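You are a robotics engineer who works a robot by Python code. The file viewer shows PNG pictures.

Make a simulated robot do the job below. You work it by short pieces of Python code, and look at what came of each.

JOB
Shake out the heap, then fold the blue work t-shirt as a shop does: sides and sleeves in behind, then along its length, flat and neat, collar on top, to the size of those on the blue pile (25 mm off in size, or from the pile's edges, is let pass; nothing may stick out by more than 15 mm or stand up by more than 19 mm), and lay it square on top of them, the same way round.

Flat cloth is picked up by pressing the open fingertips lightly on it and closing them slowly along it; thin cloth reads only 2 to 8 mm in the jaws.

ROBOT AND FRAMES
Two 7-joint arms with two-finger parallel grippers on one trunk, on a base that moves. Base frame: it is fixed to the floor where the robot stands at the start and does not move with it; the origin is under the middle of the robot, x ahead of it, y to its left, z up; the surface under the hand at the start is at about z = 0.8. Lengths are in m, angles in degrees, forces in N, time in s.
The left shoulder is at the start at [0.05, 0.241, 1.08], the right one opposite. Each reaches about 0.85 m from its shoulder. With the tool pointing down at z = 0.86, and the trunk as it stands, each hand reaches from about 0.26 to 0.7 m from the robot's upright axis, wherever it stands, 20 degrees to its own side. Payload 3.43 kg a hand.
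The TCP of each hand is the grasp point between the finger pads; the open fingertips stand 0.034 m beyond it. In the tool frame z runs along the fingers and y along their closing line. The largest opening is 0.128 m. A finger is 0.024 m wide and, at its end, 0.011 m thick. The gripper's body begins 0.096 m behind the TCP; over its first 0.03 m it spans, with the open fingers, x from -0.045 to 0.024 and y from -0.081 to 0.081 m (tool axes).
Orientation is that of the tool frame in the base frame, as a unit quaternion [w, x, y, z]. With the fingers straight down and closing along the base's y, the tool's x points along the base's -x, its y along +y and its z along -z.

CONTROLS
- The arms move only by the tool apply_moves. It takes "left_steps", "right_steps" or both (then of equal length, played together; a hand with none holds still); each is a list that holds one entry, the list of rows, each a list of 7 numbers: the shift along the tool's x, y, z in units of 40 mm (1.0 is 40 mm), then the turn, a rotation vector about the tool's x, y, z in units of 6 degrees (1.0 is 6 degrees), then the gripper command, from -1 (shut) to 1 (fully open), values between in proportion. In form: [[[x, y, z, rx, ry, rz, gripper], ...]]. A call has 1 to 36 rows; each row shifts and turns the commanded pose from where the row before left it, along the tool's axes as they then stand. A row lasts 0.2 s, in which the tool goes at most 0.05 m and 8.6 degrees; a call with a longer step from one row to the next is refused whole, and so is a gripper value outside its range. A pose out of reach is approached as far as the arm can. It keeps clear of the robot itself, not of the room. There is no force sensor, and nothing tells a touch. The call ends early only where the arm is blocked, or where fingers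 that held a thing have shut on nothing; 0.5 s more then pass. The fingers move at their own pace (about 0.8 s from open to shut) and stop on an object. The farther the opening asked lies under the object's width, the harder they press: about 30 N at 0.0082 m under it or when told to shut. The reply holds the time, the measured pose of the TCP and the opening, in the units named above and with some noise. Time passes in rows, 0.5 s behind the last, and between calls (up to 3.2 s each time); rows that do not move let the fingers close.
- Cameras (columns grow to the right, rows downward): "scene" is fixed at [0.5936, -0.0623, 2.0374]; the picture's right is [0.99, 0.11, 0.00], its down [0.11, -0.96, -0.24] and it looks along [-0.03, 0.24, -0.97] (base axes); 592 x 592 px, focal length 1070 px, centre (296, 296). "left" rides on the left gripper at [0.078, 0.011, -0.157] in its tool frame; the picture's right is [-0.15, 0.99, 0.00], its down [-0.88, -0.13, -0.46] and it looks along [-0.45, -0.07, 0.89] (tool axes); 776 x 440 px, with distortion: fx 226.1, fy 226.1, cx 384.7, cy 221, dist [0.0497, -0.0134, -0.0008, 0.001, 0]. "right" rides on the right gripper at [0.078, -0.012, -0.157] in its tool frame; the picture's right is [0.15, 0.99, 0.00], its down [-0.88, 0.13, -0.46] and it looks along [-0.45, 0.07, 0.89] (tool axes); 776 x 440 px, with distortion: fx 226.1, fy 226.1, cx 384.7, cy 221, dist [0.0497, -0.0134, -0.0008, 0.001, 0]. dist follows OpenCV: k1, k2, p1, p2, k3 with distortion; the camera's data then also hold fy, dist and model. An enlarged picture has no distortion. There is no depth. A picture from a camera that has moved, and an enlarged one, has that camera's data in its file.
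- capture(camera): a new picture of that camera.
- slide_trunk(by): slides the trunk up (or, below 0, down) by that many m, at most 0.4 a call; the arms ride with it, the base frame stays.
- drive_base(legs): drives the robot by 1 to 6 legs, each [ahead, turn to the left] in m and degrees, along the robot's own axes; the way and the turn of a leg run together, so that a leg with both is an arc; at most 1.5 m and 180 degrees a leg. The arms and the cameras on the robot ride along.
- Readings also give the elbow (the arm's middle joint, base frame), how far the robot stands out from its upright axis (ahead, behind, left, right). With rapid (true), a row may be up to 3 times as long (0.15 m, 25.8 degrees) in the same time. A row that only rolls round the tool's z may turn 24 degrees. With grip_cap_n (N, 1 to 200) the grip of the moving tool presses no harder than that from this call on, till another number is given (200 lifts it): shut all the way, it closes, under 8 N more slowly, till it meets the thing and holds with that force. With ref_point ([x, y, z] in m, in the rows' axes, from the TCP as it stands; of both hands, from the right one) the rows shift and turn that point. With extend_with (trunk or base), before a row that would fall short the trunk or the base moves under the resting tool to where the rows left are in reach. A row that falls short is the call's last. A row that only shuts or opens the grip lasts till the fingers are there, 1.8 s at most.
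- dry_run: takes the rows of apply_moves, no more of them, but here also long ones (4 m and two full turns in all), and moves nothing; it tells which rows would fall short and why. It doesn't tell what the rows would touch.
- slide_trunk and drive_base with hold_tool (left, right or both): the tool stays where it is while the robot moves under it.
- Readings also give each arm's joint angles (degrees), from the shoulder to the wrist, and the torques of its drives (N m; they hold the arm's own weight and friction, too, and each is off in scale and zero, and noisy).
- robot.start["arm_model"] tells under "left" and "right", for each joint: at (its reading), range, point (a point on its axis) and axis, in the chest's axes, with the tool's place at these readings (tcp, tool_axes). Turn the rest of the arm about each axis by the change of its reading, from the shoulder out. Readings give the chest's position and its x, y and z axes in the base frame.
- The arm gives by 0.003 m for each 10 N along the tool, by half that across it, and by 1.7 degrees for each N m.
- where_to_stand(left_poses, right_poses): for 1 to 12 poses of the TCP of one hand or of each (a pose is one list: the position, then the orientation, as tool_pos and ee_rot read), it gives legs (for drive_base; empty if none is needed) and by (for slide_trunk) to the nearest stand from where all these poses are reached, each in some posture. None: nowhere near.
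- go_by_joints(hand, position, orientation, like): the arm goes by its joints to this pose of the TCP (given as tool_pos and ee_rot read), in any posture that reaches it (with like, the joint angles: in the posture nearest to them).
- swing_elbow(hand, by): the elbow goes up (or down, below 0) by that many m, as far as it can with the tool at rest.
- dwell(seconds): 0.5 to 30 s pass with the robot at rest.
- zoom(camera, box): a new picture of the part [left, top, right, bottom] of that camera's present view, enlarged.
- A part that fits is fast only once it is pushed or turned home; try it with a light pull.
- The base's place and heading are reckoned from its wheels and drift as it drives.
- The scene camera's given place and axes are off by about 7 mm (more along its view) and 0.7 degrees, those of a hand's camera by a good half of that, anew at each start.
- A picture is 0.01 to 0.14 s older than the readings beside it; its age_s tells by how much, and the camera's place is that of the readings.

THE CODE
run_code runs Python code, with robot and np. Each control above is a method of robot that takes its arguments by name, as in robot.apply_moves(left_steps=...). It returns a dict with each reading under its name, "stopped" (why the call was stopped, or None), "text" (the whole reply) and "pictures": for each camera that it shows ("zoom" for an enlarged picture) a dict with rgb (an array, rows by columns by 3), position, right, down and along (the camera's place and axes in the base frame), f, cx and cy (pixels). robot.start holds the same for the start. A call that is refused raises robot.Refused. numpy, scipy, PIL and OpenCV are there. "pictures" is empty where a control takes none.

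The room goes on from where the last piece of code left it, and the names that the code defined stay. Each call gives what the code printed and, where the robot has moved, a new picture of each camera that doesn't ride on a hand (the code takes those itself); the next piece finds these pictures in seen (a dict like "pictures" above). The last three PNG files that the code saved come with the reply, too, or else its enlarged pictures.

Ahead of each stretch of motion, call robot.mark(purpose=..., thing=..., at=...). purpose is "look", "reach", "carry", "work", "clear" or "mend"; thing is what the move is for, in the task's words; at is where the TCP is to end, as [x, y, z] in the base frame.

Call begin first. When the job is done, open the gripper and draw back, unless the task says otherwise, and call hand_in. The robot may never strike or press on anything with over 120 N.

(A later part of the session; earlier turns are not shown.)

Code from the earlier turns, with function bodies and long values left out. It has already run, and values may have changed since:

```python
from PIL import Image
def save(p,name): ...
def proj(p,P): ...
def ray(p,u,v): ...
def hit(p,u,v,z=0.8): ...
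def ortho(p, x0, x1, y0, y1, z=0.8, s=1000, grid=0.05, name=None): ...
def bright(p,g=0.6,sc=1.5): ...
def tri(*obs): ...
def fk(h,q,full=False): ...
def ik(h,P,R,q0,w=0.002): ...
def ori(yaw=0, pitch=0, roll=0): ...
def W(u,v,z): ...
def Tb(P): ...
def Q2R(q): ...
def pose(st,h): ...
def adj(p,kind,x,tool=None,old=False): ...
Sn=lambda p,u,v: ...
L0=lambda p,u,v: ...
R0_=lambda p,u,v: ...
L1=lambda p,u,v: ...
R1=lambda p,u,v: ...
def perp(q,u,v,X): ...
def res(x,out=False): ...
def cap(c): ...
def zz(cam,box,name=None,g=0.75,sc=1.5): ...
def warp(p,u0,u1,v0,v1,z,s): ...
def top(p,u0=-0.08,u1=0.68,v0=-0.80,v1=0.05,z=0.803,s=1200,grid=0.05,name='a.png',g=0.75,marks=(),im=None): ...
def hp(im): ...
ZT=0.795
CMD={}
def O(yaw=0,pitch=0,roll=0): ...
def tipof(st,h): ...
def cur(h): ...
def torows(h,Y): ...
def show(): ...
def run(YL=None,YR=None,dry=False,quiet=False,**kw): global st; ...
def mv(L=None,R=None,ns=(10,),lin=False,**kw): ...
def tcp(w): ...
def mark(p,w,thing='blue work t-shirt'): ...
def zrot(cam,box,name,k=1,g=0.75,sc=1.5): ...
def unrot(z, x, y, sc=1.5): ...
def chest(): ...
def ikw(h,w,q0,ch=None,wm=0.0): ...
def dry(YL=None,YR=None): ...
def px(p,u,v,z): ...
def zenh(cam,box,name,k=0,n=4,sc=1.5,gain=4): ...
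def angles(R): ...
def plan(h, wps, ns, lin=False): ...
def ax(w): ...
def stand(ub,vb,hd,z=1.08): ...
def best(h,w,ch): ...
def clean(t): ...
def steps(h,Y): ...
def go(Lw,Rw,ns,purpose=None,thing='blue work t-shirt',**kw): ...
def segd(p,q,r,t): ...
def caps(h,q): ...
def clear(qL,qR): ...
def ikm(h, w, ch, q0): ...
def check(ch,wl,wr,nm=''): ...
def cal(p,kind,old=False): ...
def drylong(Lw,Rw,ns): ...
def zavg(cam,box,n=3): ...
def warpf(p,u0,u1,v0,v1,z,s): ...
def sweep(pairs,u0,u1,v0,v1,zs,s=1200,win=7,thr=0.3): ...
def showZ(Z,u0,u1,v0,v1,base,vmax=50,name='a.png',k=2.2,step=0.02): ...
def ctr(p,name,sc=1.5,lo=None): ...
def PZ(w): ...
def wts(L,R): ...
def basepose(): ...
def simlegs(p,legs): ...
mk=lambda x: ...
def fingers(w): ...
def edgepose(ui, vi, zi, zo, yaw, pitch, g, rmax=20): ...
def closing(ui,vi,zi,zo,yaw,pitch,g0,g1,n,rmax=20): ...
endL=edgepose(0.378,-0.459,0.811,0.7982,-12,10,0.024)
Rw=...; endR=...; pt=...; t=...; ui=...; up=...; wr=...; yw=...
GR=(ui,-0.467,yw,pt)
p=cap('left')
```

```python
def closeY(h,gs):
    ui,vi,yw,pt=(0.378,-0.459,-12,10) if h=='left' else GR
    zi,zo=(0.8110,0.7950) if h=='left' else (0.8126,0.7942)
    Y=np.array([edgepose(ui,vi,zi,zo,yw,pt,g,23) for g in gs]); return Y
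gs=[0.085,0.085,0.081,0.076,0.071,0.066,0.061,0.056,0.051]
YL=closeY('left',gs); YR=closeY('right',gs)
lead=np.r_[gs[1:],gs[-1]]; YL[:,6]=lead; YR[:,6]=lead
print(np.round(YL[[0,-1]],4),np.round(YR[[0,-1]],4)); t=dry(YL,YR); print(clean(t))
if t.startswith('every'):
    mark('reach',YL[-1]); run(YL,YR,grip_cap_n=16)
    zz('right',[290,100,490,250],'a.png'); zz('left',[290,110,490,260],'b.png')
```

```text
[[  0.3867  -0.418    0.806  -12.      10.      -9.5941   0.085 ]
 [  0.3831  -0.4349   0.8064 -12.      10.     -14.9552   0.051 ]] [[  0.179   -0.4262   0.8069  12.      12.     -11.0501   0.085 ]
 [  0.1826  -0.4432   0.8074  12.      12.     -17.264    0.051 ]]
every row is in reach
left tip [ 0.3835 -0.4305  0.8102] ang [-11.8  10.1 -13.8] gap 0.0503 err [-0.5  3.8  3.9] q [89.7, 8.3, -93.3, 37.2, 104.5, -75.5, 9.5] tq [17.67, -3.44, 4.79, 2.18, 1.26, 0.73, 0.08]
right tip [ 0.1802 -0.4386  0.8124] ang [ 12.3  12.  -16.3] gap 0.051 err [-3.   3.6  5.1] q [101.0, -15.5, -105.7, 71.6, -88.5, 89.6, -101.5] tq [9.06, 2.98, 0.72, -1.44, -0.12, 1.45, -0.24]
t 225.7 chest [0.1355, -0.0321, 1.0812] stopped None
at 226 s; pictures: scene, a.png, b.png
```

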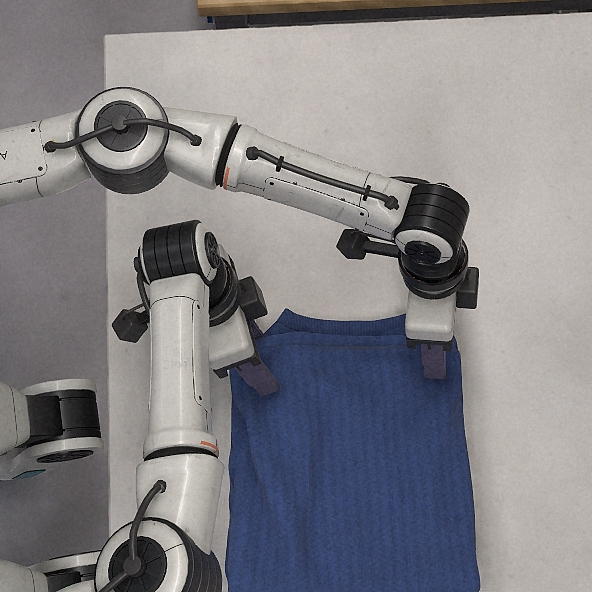

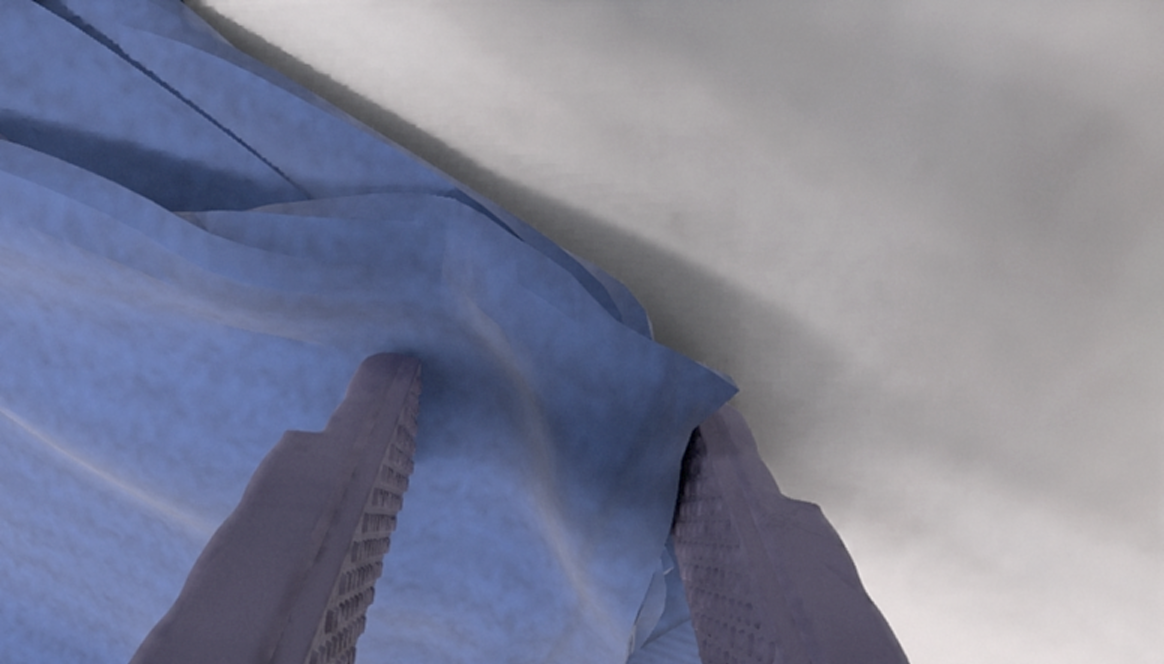

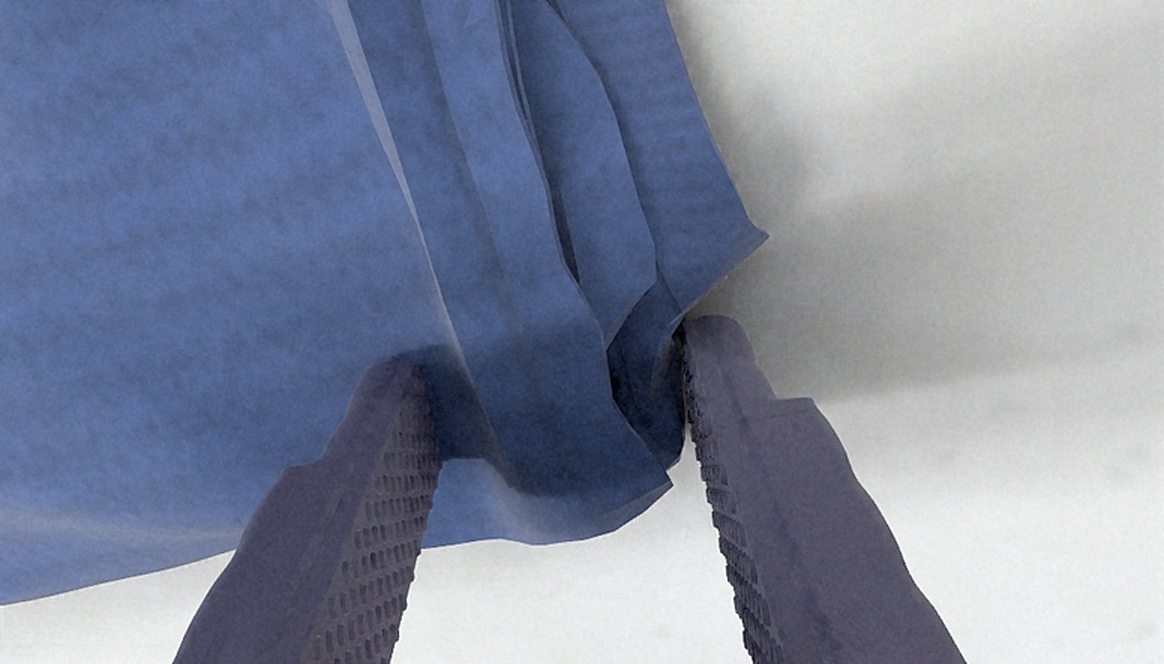

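```python
def closeY(h,gs,rmax):
    ui,vi,yw,pt=(0.378,-0.459,-12,10) if h=='left' else GR
    zi,zo=(0.8112,0.7982) if h=='left' else (0.8130,0.7984)
    return np.array([edgepose(ui,vi,zi,zo,yw,pt,g,rmax) for g in gs])
gs=[0.051,0.046,0.041,0.036,0.031,0.027,0.023,0.020,0.020,0.020,0.020]
lead=[0.046,0.041,0.036,0.031,0.026,0.021,0.016,0.010,0.0,0.0,0.0]
for rm in (25,23,21,19):
    YL=closeY('left',gs,24); YR=closeY('right',gs,rm); YL[:,6]=lead; YR[:,6]=lead
    t=dry(YL,YR); print(rm,clean(t)[:200])
    if t.startswith('every'): break
if t.startswith('every'):
    mark('reach',YL[-1]); run(YL,YR,grip_cap_n=16)
    zz('right',[290,100,490,250],'a.png'); zz('left',[290,110,490,260],'b.png')
```

```text
25 every row is in reach
left tip [ 0.3795 -0.4514  0.8118] ang [-12.4  10.3 -24.4] gap 0.0116 err [-0.2 -1.1  2.7] q [87.3, 9.1, -89.8, 33.8, 112.3, -75.4, 4.1] tq [20.76, -0.08, 2.89, -0.09, -0.2, 0.1, 0.02]
right tip [ 0.1854 -0.4588  0.8123] ang [ 11.8  11.9 -25.3] gap 0.0099 err [-0.2 -0.4  1.2] q [90.6, -18.0, -96.6, 66.0, -103.7, 106.1, -105.3] tq [12.29, -0.03, 5.36, -0.37, 0.02, 0.31, -0.15]
t 229.3 chest [0.1364, -0.0326, 1.0801] stopped None
at 229 s; pictures: scene, a.png, b.png
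```

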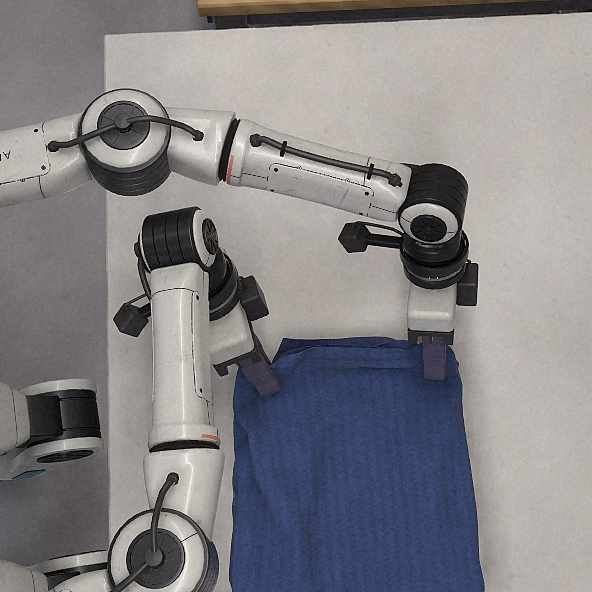

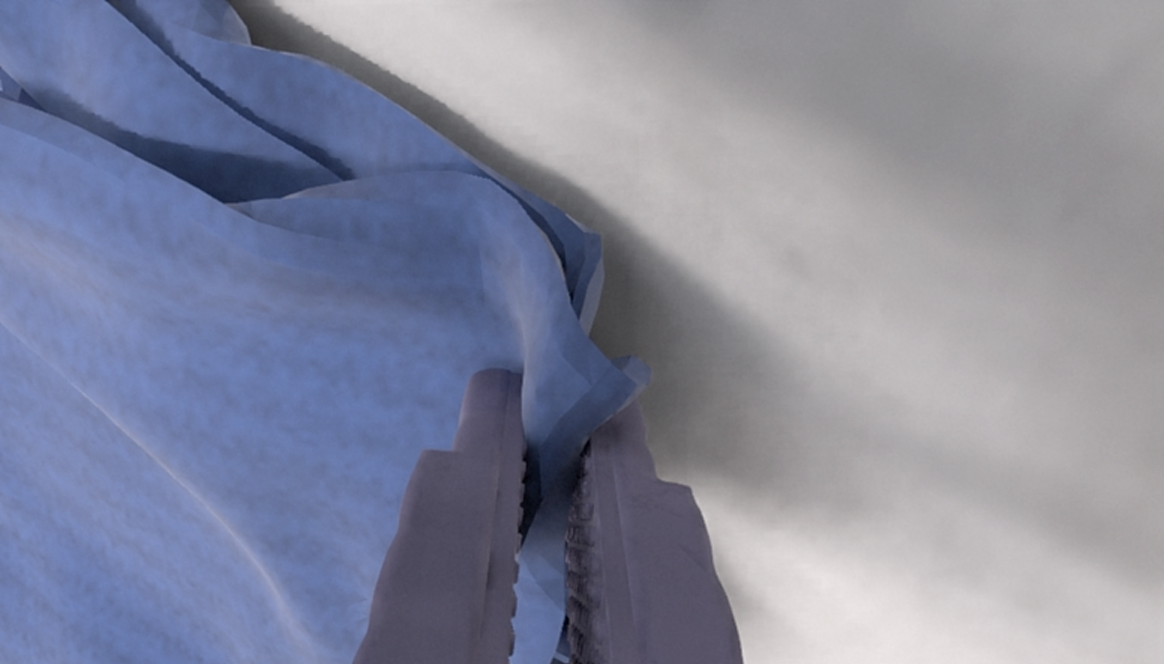

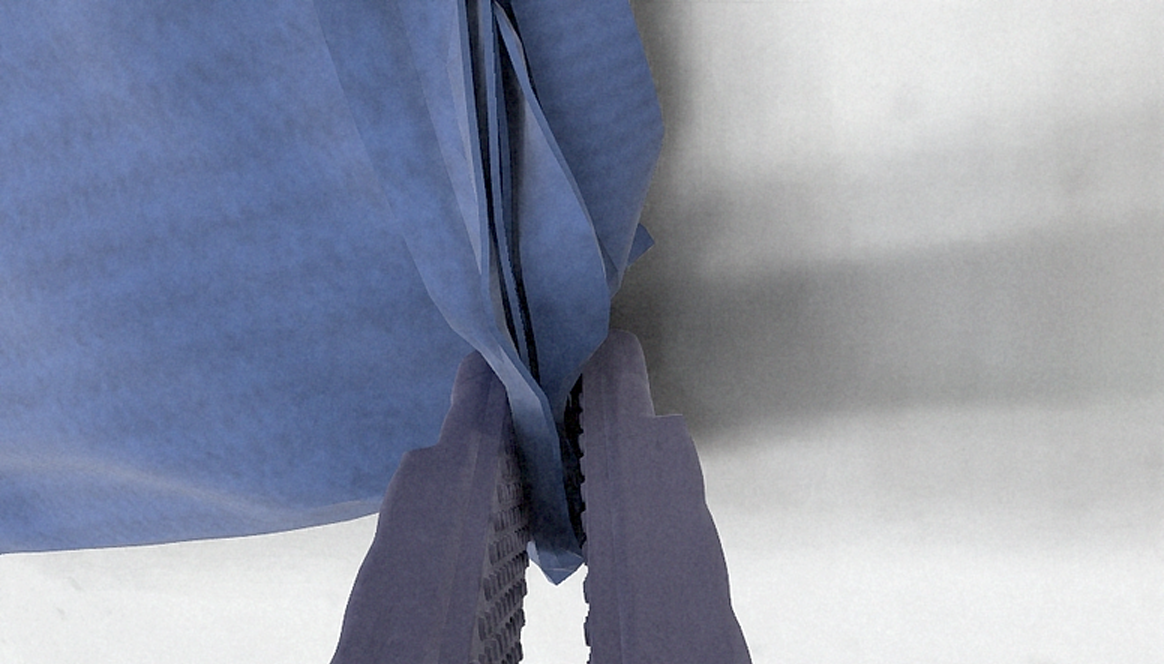

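```python
Lw=[(0.381,-0.475,0.90,-8,10,-10,0)]; Rw=[(0.182,-0.48,0.90,8,16,-10,0)]
if go(Lw,Rw,[8],'carry'):
    zz('right',[200,20,560,280],'a.png'); zz('left',[200,0,560,280],'b.png')
```

```text
[(np.float64(0.015), np.float64(2.2)), (np.float64(0.015), np.float64(2.4))] every row is in reach
left tip [ 0.3802 -0.4756  0.8996] ang [ -8.2   9.7 -10. ] gap 0.0102 err [-0.4 -0.7 -0.4] q [99.7, 1.2, -94.8, 35.3, 105.5, -82.8, 19.7] tq [25.29, 0.02, 4.52, -1.7, -0.01, 0.32, -0.02]
right tip [ 0.1819 -0.4807  0.9001] ang [  8.1  16.1 -10.1] gap 0.0088 err [-0.1 -0.7  0.1] q [104.0, -0.8, -90.9, 88.8, -92.5, 98.4, -94.3] tq [13.75, 1.43, 6.93, -0.95, -0.18, 0.3, -0.11]
t 231.3 chest [0.137, -0.0326, 1.0806] stopped None
at 231 s; pictures: scene, a.png, b.png
```

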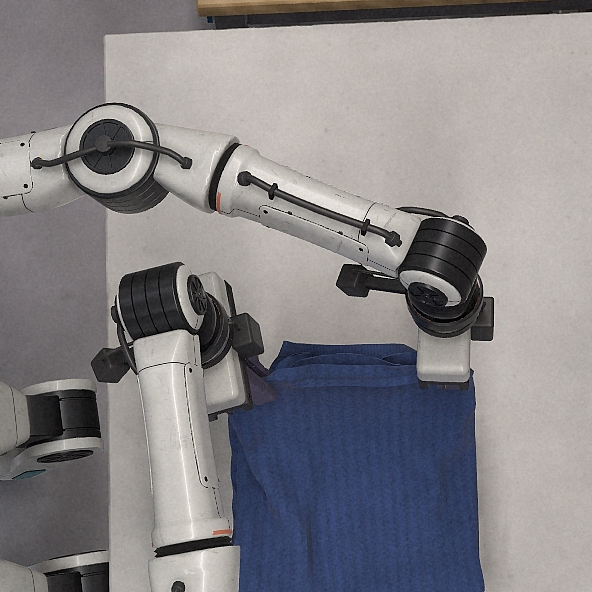

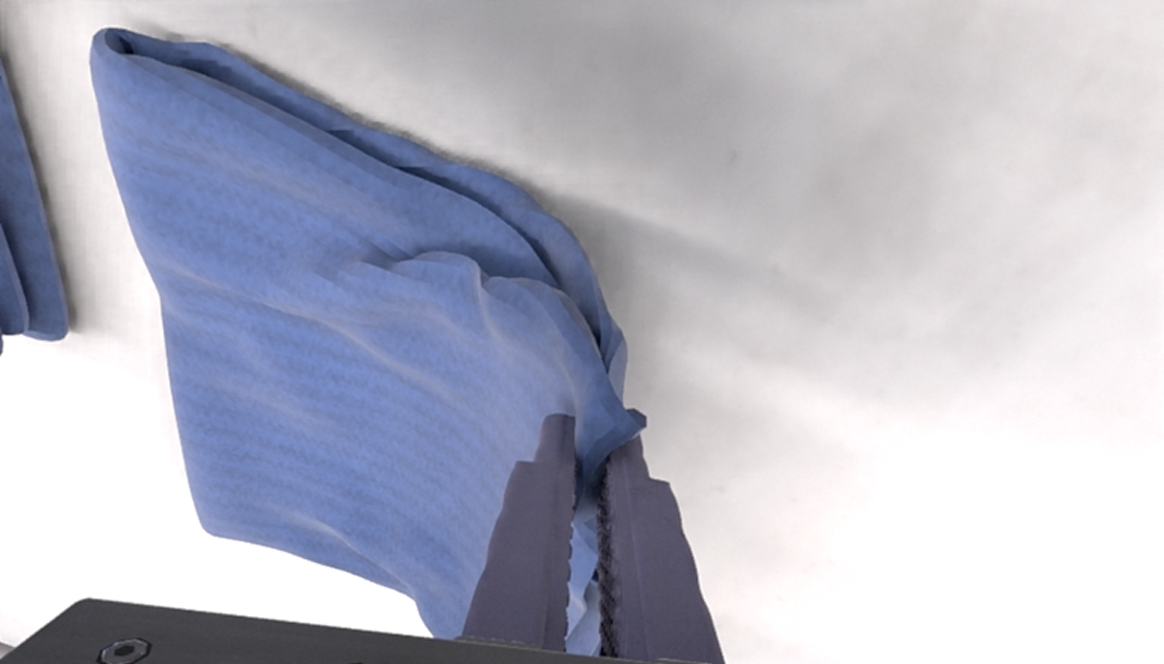

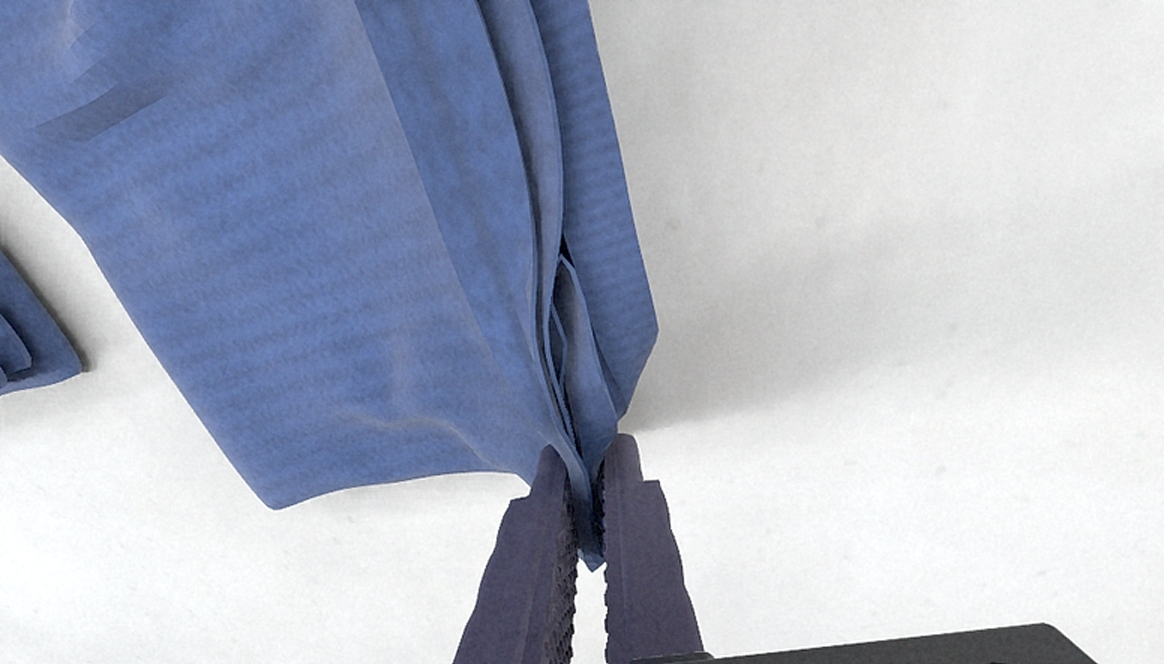

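```python
b=basepose(); print(b)
for zc in (1.08,1.16):
  print('chest',zc)
  for hd,v,z,L,R in ((7,-0.62,1.08,(-10,15,-10),(5,25,-10)),(7,-0.66,1.14,(-10,20,-15),(5,28,-10)),(-15,-0.66,1.14,(-10,20,-10),(0,25,-10)),(-25,-0.66,1.14,(-10,20,-10),(0,25,-5)),(-25,-0.79,1.14,(-10,18,-10),(0,22,-5)),(-40,-0.79,1.14,(-10,18,-10),(-5,22,0)),(-50,-0.79,1.12,(-10,15,-10),(-10,22,0)),(-40,-0.93,1.02,(-10,15,-5),(-10,22,0)),(-50,-1.04,0.88,(-12,15,0),(-12,20,5))):
    du=0 if v>-0.7 else -0.11
    check(stand(b[0],b[1],hd,zc),(0.38+du,v,z,*L),(0.18+du,v,z,*R),'h%d v%.2f z%.2f'%(hd,v,z))
```

```text
[-0.25988249 -0.57324389  6.9       ]
chest 1.08
  h7 v-0.62 z1.08 L [116 -23 -91   9 110 -90  20] e29 m0  R [ 145   22 -105  104  -66   91 -106] e0 m24  clear -0.012
  h7 v-0.66 z1.14 L [121 -23 -90  10 115 -86  25] e36 m0  R [ 150   28 -103  102  -65   97 -113] e0 m18  clear 0.009
  h-15 v-0.66 z1.14 L [121   4 -85  33  97 -97  38] e0 m18  R [ 143    4  -97   79  -64   93 -124] e0 m22  clear 0.025
  h-25 v-0.66 z1.14 L [125  24 -92  55 101 -97  49] e0 m18  R [ 139   -3  -91   71  -65   90 -129] e0 m20  clear 0.055
  h-25 v-0.79 z1.14 L [124   6 -86  52 101 -99  66] e0 m16  R [ 141   27  -88  100  -61   95 -129] e0 m20  clear 0.051
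  h-40 v-0.79 z1.14 L [ 130   28  -94   73  105 -101   77] e0 m14  R [ 137   14  -85   89  -60   89 -134] e0 m26  clear 0.059
  h-50 v-0.79 z1.12 L [ 145   41 -115   85  115  -95   80] e0 m20  R [ 136    4  -86   84  -60   85 -135] e0 m27  clear 0.064
  h-40 v-0.93 z1.02 L [114   2 -98  43  99 -93  71] e0 m22  R [ 127   31 -100  102  -71   76 -140] e0 m32  clear 0.055
  h-50 v-1.04 z0.88 L [  97  -13 -101    8   90  -86   58] e7 m6  R [  98   27  -92   84  -85   72 -159] e0 m13  clear 0.054
chest 1.16
  h7 v-0.62 z1.08 L [109 -23 -90  11 105 -86  20] e13 m0  R [ 132   24 -101  114  -78   90  -95] e0 m25  clear 0.009
  h7 v-0.66 z1.14 L [114 -23 -90  13 110 -82  25] e16 m0  R [ 141   31 -102  115  -73   92 -102] e0 m23  clear 0.022
  h-15 v-0.66 z1.14 L [116  14 -92  55 100 -87  49] e0 m28  R [ 134    6  -96   92  -73   88 -114] e0 m27  clear 0.049
  h-25 v-0.66 z1.14 L [120  31 -97  71 100 -87  57] e0 m28  R [ 130    0  -91   85  -74   84 -119] e0 m23  clear 0.055
  h-25 v-0.79 z1.14 L [120  12 -92  69 101 -90  74] e0 m25  R [ 140   29  -97  113  -64   82 -123] e0 m30  clear 0.051
  h-40 v-0.79 z1.14 L [ 127   34 -101   87  104  -90   84] e0 m25  R [ 134   16  -93  102  -64   77 -128] e0 m36  clear 0.059
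  h-50 v-0.79 z1.12 L [ 133   48 -107   97  105  -91   87] e0 m24  R [ 132    6  -92   96  -65   74 -128] e0 m29  clear 0.064
  h-40 v-0.93 z1.02 L [107   7 -99  55  95 -86  78] e0 m29  R [ 116   33 -100  110  -84   72 -133] e0 m34  clear 0.055
  h-50 v-1.04 z0.88 L [ 88 -13 -94   8  80 -79  60] e5 m6  R [  93   27  -99   85  -89   62 -158] e0 m14  clear 0.055
at 231 s; pictures: none, as the robot has not moved
```

```python
for zc in (1.08,):
  for hd,du,v,z,L,R in ((7,-0.01,-0.57,1.02,(-14,15,-12),(8,22,-8)),(-12,-0.01,-0.57,1.02,(-14,15,-12),(8,22,-8)),(-18,-0.01,-0.57,1.02,(-14,15,-12),(8,22,-8)),(7,-0.02,-0.60,1.05,(-16,18,-16),(8,25,-6)),(-20,-0.02,-0.60,1.05,(-16,18,-16),(8,25,-6)),
      (-20,-0.11,-0.78,1.145,(-14,18,-12),(0,25,-5)),(-52,-0.11,-0.78,1.145,(-14,18,-12),(0,25,-5)),(-56,-0.11,-0.78,1.145,(-14,18,-12),(0,25,-5)),(-54,-0.11,-0.93,1.03,(-14,18,-10),(-8,22,-5)),(-54,-0.11,-1.04,0.88,(-15,18,-10),(-12,20,-5)),(-54,-0.11,-1.15,0.875,(-22,22,-22),(-14,20,-15))):
    check(stand(b[0],b[1],hd,zc),(0.38+du,v,z,*L),(0.18+du,v,z,*R),'h%d v%.2f z%.2f'%(hd,v,z))
```

```text
h7 v-0.57 z1.02 L [110 -19 -91   8 110 -91  11] e1 m4  R [133  17 -99 105 -72  90 -98] e0 m25  clear -0.008
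  h-12 v-0.57 z1.02 L [114  26 -94  65 107 -86  39] e0 m29  R [ 131   -2  -95   89  -72   84 -112] e0 m21  clear 0.069
  h-18 v-0.57 z1.02 L [117  36 -97  73 107 -85  43] e0 m30  R [ 130   -8  -93   84  -73   83 -116] e0 m15  clear 0.069
  h7 v-0.60 z1.05 L [114 -15 -97  19 121 -87  16] e0 m8  R [ 140   24 -100  111  -69   88  -99] e0 m27  clear 0.033
  h-20 v-0.60 z1.05 L [117  39 -93  77 106 -85  47] e0 m30  R [ 134   -2  -92   90  -71   81 -117] e0 m21  clear 0.086
  h-20 v-0.78 z1.15 L [124   2 -84  48 103 -97  58] e0 m18  R [ 146   31  -92  105  -59   93 -125] e0 m22  clear 0.071
  h-52 v-0.78 z1.15 L [ 148   46 -112   88  113  -97   78] e0 m18  R [ 139    2  -84   82  -60   83 -146] e0 m25  clear 0.071
  h-56 v-0.78 z1.15 L [ 150   51 -112   91  111 -101   80] e0 m14  R [ 136   -2  -80   79  -63   85 -148] e0 m21  clear 0.071
  h-54 v-0.93 z1.03 L [ 120   33 -100   77   96  -90   84] e0 m25  R [ 122   12  -93   88  -74   79 -149] e0 m23  clear 0.057
  h-54 v-1.04 z0.88 L [ 100   16 -100   55   86  -77   81] e0 m38  R [ 104   18  -99   84  -89   70 -155] e0 m17  clear 0.053
  h-54 v-1.15 z0.88 L [ 94  -1 -99  22  93 -61  61] e0 m20  R [ 104   15 -106   69  -92   67 -166] e0 m6  clear 0.054
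at 231 s; pictures: none, as the robot has not moved
```

```python
Lw=[(0.372,-0.565,1.02,-15,17,-16,0)]; Rw=[(0.170,-0.565,1.02,7,24,-8,0)]
if go(Lw,Rw,[9],'carry'):
    keep=dict(CMD)
    st=robot.drive_base(legs=[[0,-28]],hold_tool='both'); show(); print(basepose(), st['text'][:200])
    for h in ('left','right'): CMD[h]=pose(st,h)
    save(cap('left'),'a.png'); save(cap('right'),'b.png')
```

```text
[(np.float64(0.02), np.float64(1.5)), (np.float64(0.02), np.float64(1.1))] every row is in reach
left tip [ 0.3717 -0.5653  1.0199] ang [-15.1  17.  -15.9] gap 0.0102 err [-0.2 -0.4 -0.1] q [108.6, -7.3, -86.4, 27.5, 108.2, -86.2, 18.1] tq [23.43, 0.75, 3.99, -1.07, 0.17, 0.58, -0.04]
right tip [ 0.1698 -0.5657  1.0201] ang [ 6.8 23.8 -8.3] gap 0.0088 err [-0.  -0.5  0.1] q [121.9, 16.1, -87.3, 105.8, -81.3, 100.2, -93.0] tq [11.93, 0.6, 5.76, -3.51, -0.4, 0.27, -0.1]
t 233.8 chest [0.137, -0.0323, 1.0806] stopped None
left tip [ 0.3717 -0.5637  1.0197] ang [-15.3  17.1 -16. ] gap 0.0102 err [-0.5  1.2 -0.4] q [114.9, 46.0, -93.5, 80.7, 105.1, -83.7, 44.3] tq [19.54, -2.07, 7.16, -1.72, -0.09, 0.55, 0.0]
right tip [ 0.1702 -0.5645  1.0204] ang [ 7.  23.9 -8.1] gap 0.0088 err [0.2 0.6 0.4] q [120.5, -12.0, -82.7, 82.5, -85.5, 92.5, -113.5] tq [10.93, 3.99, 6.35, -2.83, -0.33, 0.03, -0.13]
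t 238.6 chest [0.137, -0.0324, 1.0797] stopped None
[ -0.25723069  -0.57499545 -20.4       ] t: 238.6
left_tool_pos: [0.7484, 0.0897, 1.0509]
left_ee_rot: [0.14, 0.031, 0.979, -0.145]
left_finger_gap: 0.0102
left_joint angles: [114.9, 46.0, -93.5, 80.7, 105.1, -83.7, 44.3]
left_joint torques:
at 239 s; pictures: scene, a.png, b.png
```

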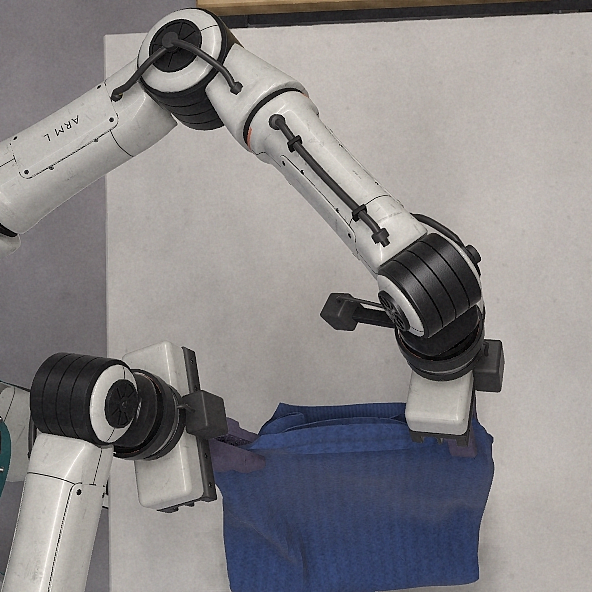

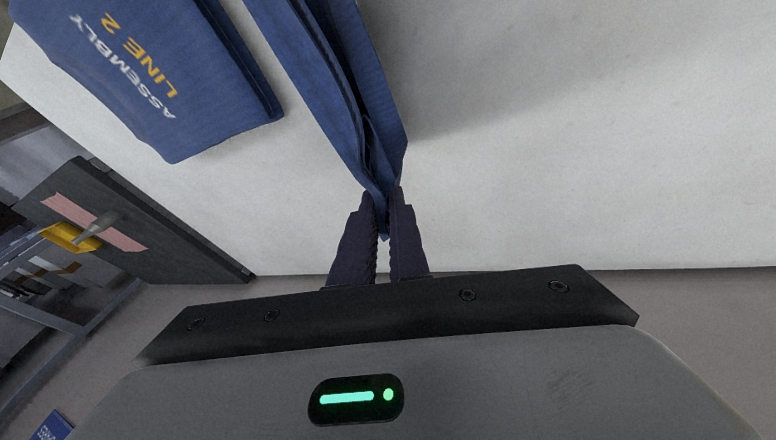

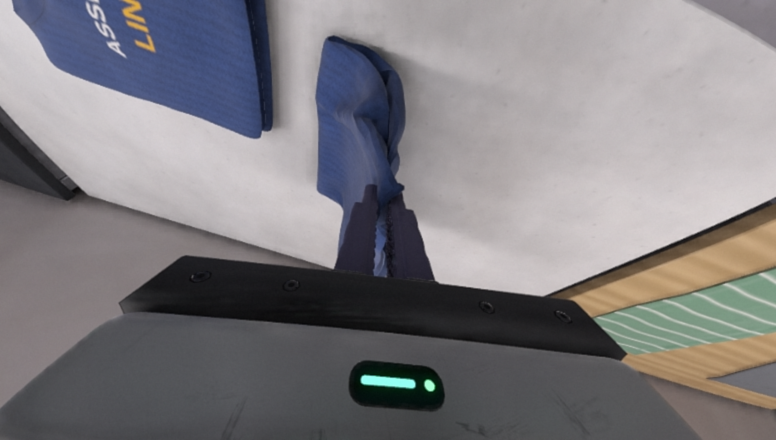

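```python
pL1=zavg('left',[0,0,300,175],2); pR1=zavg('right',[0,0,290,160],2)
Lw=[(0.340,-0.665,1.135,-15,19,-14,0),(0.275,-0.765,1.16,-14,19,-12,0)]; Rw=[(0.138,-0.665,1.135,4,25,-7,0),(0.073,-0.765,1.16,0,25,-5,0)]
if go(Lw,Rw,[8,7],'carry'):
    save(cap('left'),'a.png'); save(cap('right'),'b.png')
ims=[top(p,-0.02,0.36,-1.18,-0.72,z=0.847,s=1500,grid=0.02,name=None) for p in (pL1,pR1)]
Image.fromarray(np.hstack(ims)).save('c.png')
```

```text
[(np.float64(0.027), np.float64(0.5)), (np.float64(0.026), np.float64(0.9))] every row is in reach
left tip [ 0.2749 -0.765   1.1598] ang [-13.9  18.9 -12.3] gap 0.0102 err [-0.1  0.1 -0.2] q [127.4, 5.9, -89.0, 51.1, 107.9, -95.8, 58.2] tq [19.03, 1.57, 4.32, -2.65, -0.3, 0.63, -0.01]
right tip [ 0.0735 -0.7646  1.1596] ang [ 0.  24.7 -5.2] gap 0.0085 err [ 0.5  0.6 -0.3] q [137.9, 26.0, -79.6, 100.5, -64.3, 101.3, -120.9] tq [9.09, 0.85, 4.77, -4.16, -0.49, -0.04, -0.06]
t 242.5 chest [0.1371, -0.0324, 1.0803] stopped None
at 243 s; pictures: scene, a.png, b.png, c.png
```

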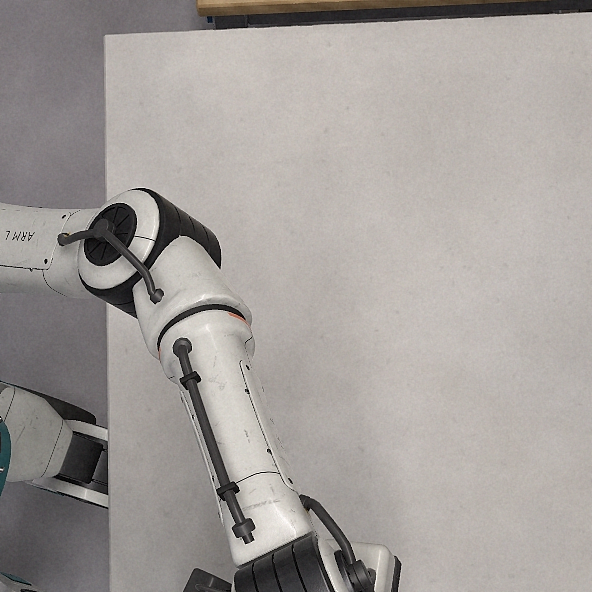

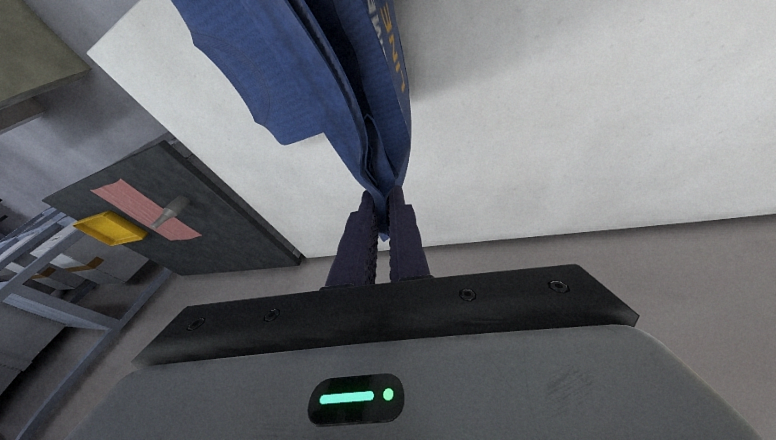

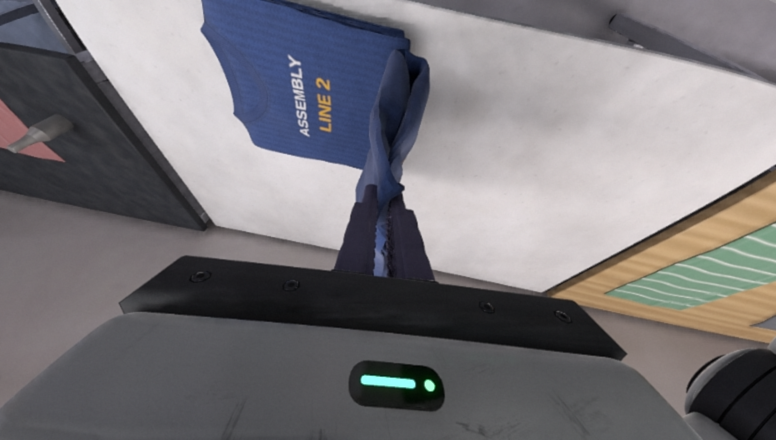

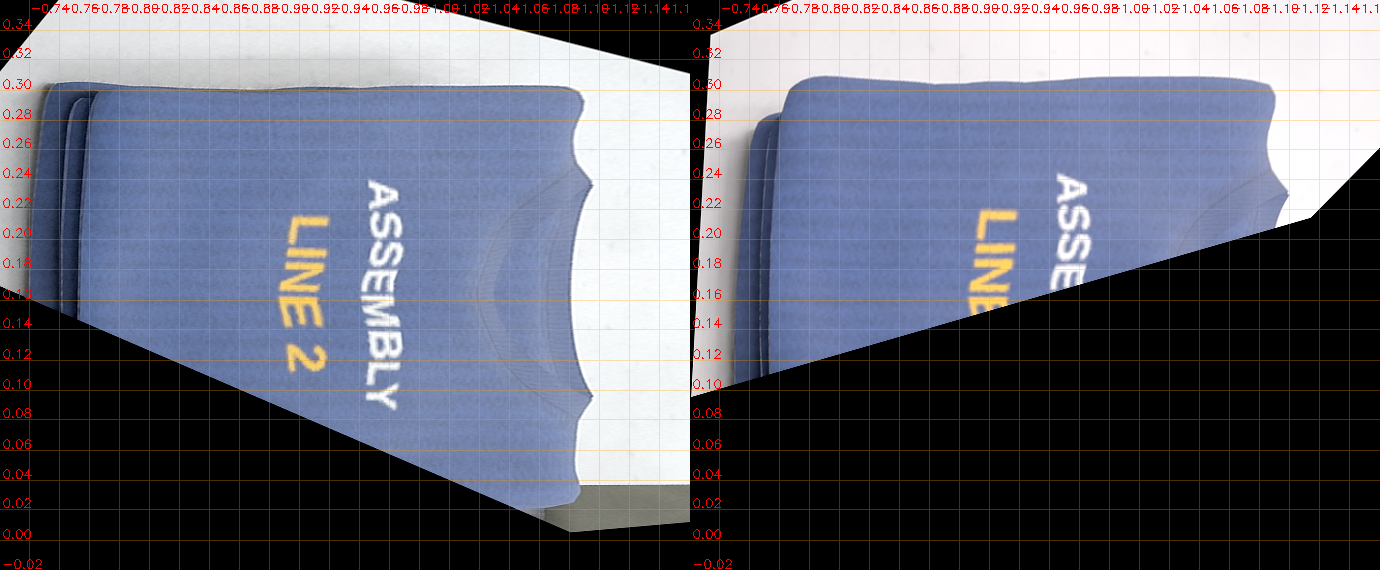

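```python
mark('carry',(0.275,-0.765,1.16,-14,19,-12,0))
st=robot.drive_base(legs=[[0,-34]],hold_tool='both'); show(); print(basepose())
for h in ('left','right'): CMD[h]=pose(st,h)
pL2=zavg('left',[150,0,450,200],2); pR2=zavg('right',[180,0,470,200],2)
Image.fromarray(bright(pL2,0.75,1.5)).save('a.png'); Image.fromarray(bright(pR2,0.75,1.5)).save('b.png')
ims=[top(p,-0.04,0.36,-1.18,-0.70,z=0.847,s=1500,grid=0.02,name=None) for p in (pL2,pR2)]
Image.fromarray(np.hstack(ims)).save('c.png')
```

```text
left tip [ 0.2757 -0.7621  1.1594] ang [-13.7  18.8 -12. ] gap 0.0102 err [ 0.3  2.9 -0.5] q [140.1, 52.5, -95.1, 89.9, 104.7, -109.4, 80.5] tq [13.77, -4.6, 5.59, -3.0, -0.37, 0.32, 0.0]
right tip [ 0.0737 -0.7636  1.1595] ang [ 0.3 25.  -5.2] gap 0.0085 err [ 0.4  1.5 -0.5] q [133.4, -3.9, -73.3, 76.7, -67.8, 91.5, -145.0] tq [9.19, 5.27, 4.87, -3.43, -0.38, -0.21, -0.09]
t 248.4 chest [0.1371, -0.0324, 1.0795] stopped None
[ -0.25621324  -0.57435141 -54.6       ]
at 249 s; pictures: scene, a.png, b.png, c.png
```

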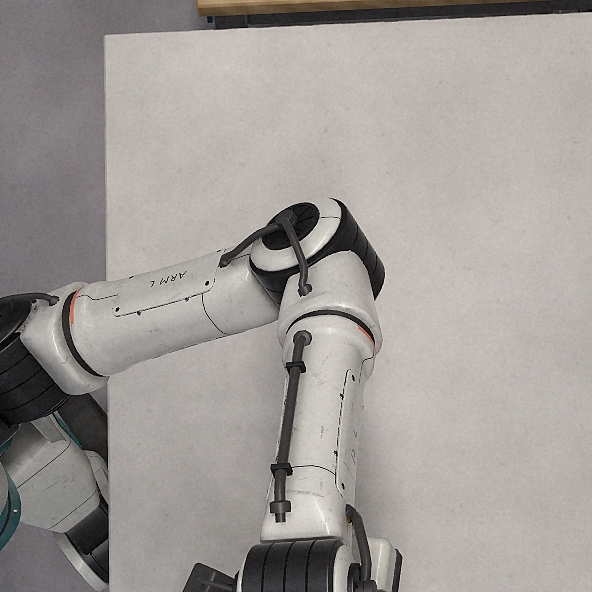

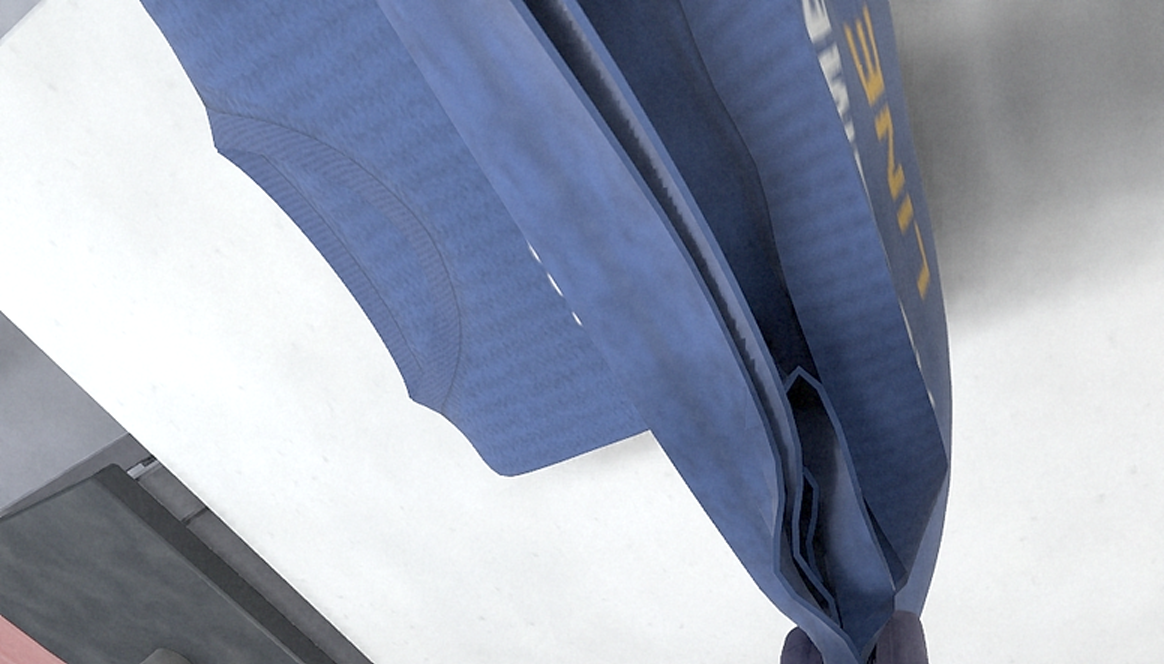

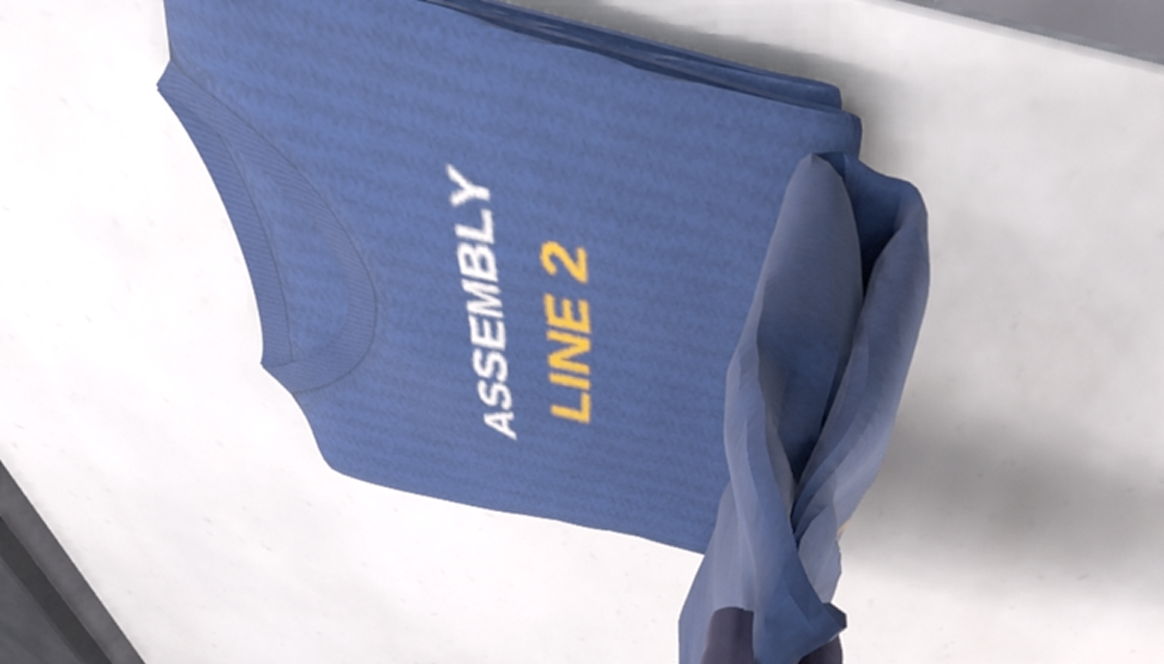

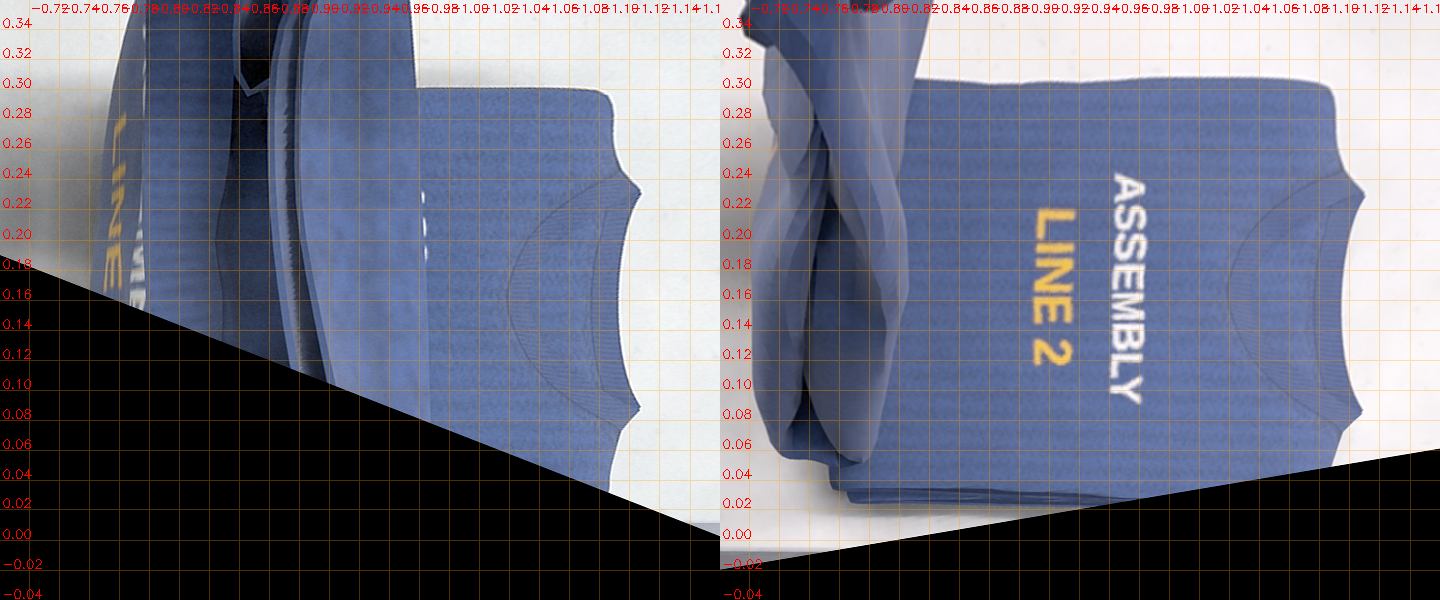

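```python
s=1/1.5
for a,b_ in (((218,148),(158,88)),((410,397),(262,364))):
    X,e=tri((pL2,a[0]*s,a[1]*s),(pR2,b_[0]*s,b_[1]*s)); print('neck',np.round(Tb(X),4),e)
X,e=tri((pL2,578*s,323*s),(pR2,515*s,437*s)); print('A top',np.round(Tb(X),4),e)
for px in ((815,155),(850,155),(915,185)):
    print(px,[np.round(Tb(hit(pR2,px[0]*s,px[1]*s,z)),3).tolist() for z in (0.88,0.90,0.92,0.95)])
print('pile corner',Tb(hit(pR2,860*s,117*s,0.843)),Tb(pR2['position']),Tb(pL2['position']))
zz('right',[350,20,450,100],'a.png');
```

```text
neck [ 0.0871 -1.1306  0.8421] [0.0007, 0.0007]
neck [ 0.232  -1.1317  0.8427] [0.0005, 0.0005]
A top [ 0.2236 -0.9545  0.8808] [0.0059, 0.0059]
(815, 155) [[0.043, -0.791, 0.88], [0.037, -0.789, 0.9], [0.032, -0.788, 0.92], [0.024, -0.786, 0.95]]
(850, 155) [[0.04, -0.775, 0.88], [0.035, -0.775, 0.9], [0.029, -0.774, 0.92], [0.021, -0.773, 0.95]]
(915, 185) [[0.046, -0.744, 0.88], [0.04, -0.745, 0.9], [0.034, -0.746, 0.92], [0.026, -0.747, 0.95]]
pile corner [ 0.03461545 -0.77507979  0.843     ] [-0.07182428 -0.76211461  1.29823843] [ 0.15824112 -0.68790168  1.30806498]
at 249 s; pictures: a.png
```

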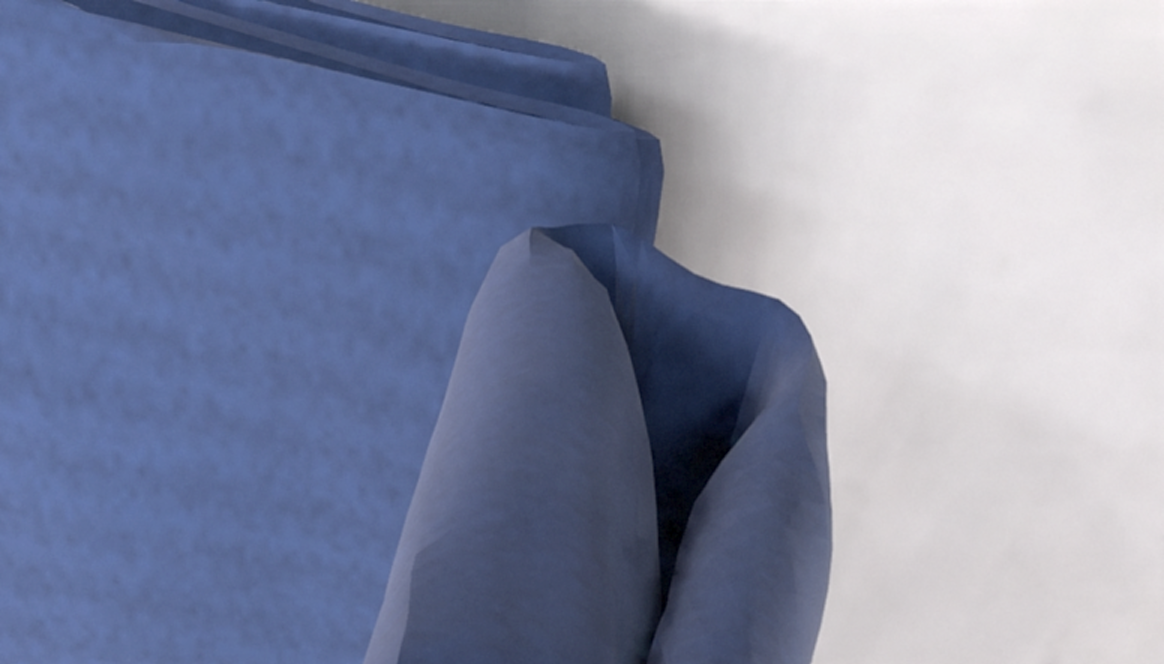

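```python
Lw=[(0.273,-0.783,1.112,-13,18,-10,0),(0.273,-0.868,1.055,-13,18,-9,0)]; Rw=[(0.071,-0.783,1.098,-2,24,-4,0),(0.071,-0.862,1.04,-5,23,-3,0)]
if go(Lw,Rw,[5,7],'carry'):
    save(cap('left'),'a.png'); pR3=zavg('right',[200,0,520,230],1); Image.fromarray(bright(pR3,0.75,1.5)).save('b.png')
    top(pR3,-0.04,0.36,-1.18,-0.70,z=0.855,s=1800,grid=0.02,name='c.png')
```

```text
[(np.float64(0.02), np.float64(0.6)), (np.float64(0.019), np.float64(0.7))] every row is in reach
left tip [ 0.2721 -0.868   1.0547] ang [-12.9  17.7  -9.2] gap 0.0102 err [-0.8 -0.1 -0.2] q [128.8, 41.5, -104.1, 87.4, 100.8, -93.4, 86.1] tq [18.12, -2.29, 6.38, -2.87, -0.41, 0.19, -0.02]
right tip [ 0.0707 -0.8617  1.0395] ang [-5.1 22.9 -3.2] gap 0.0085 err [-0.2  0.4 -0.5] q [119.3, 7.9, -83.5, 91.8, -76.8, 82.5, -142.2] tq [12.66, 1.73, 6.27, -2.83, -0.29, -0.06, -0.07]
t 251.9 chest [0.1369, -0.0324, 1.0796] stopped None
at 252 s; pictures: scene, a.png, b.png, c.png
```

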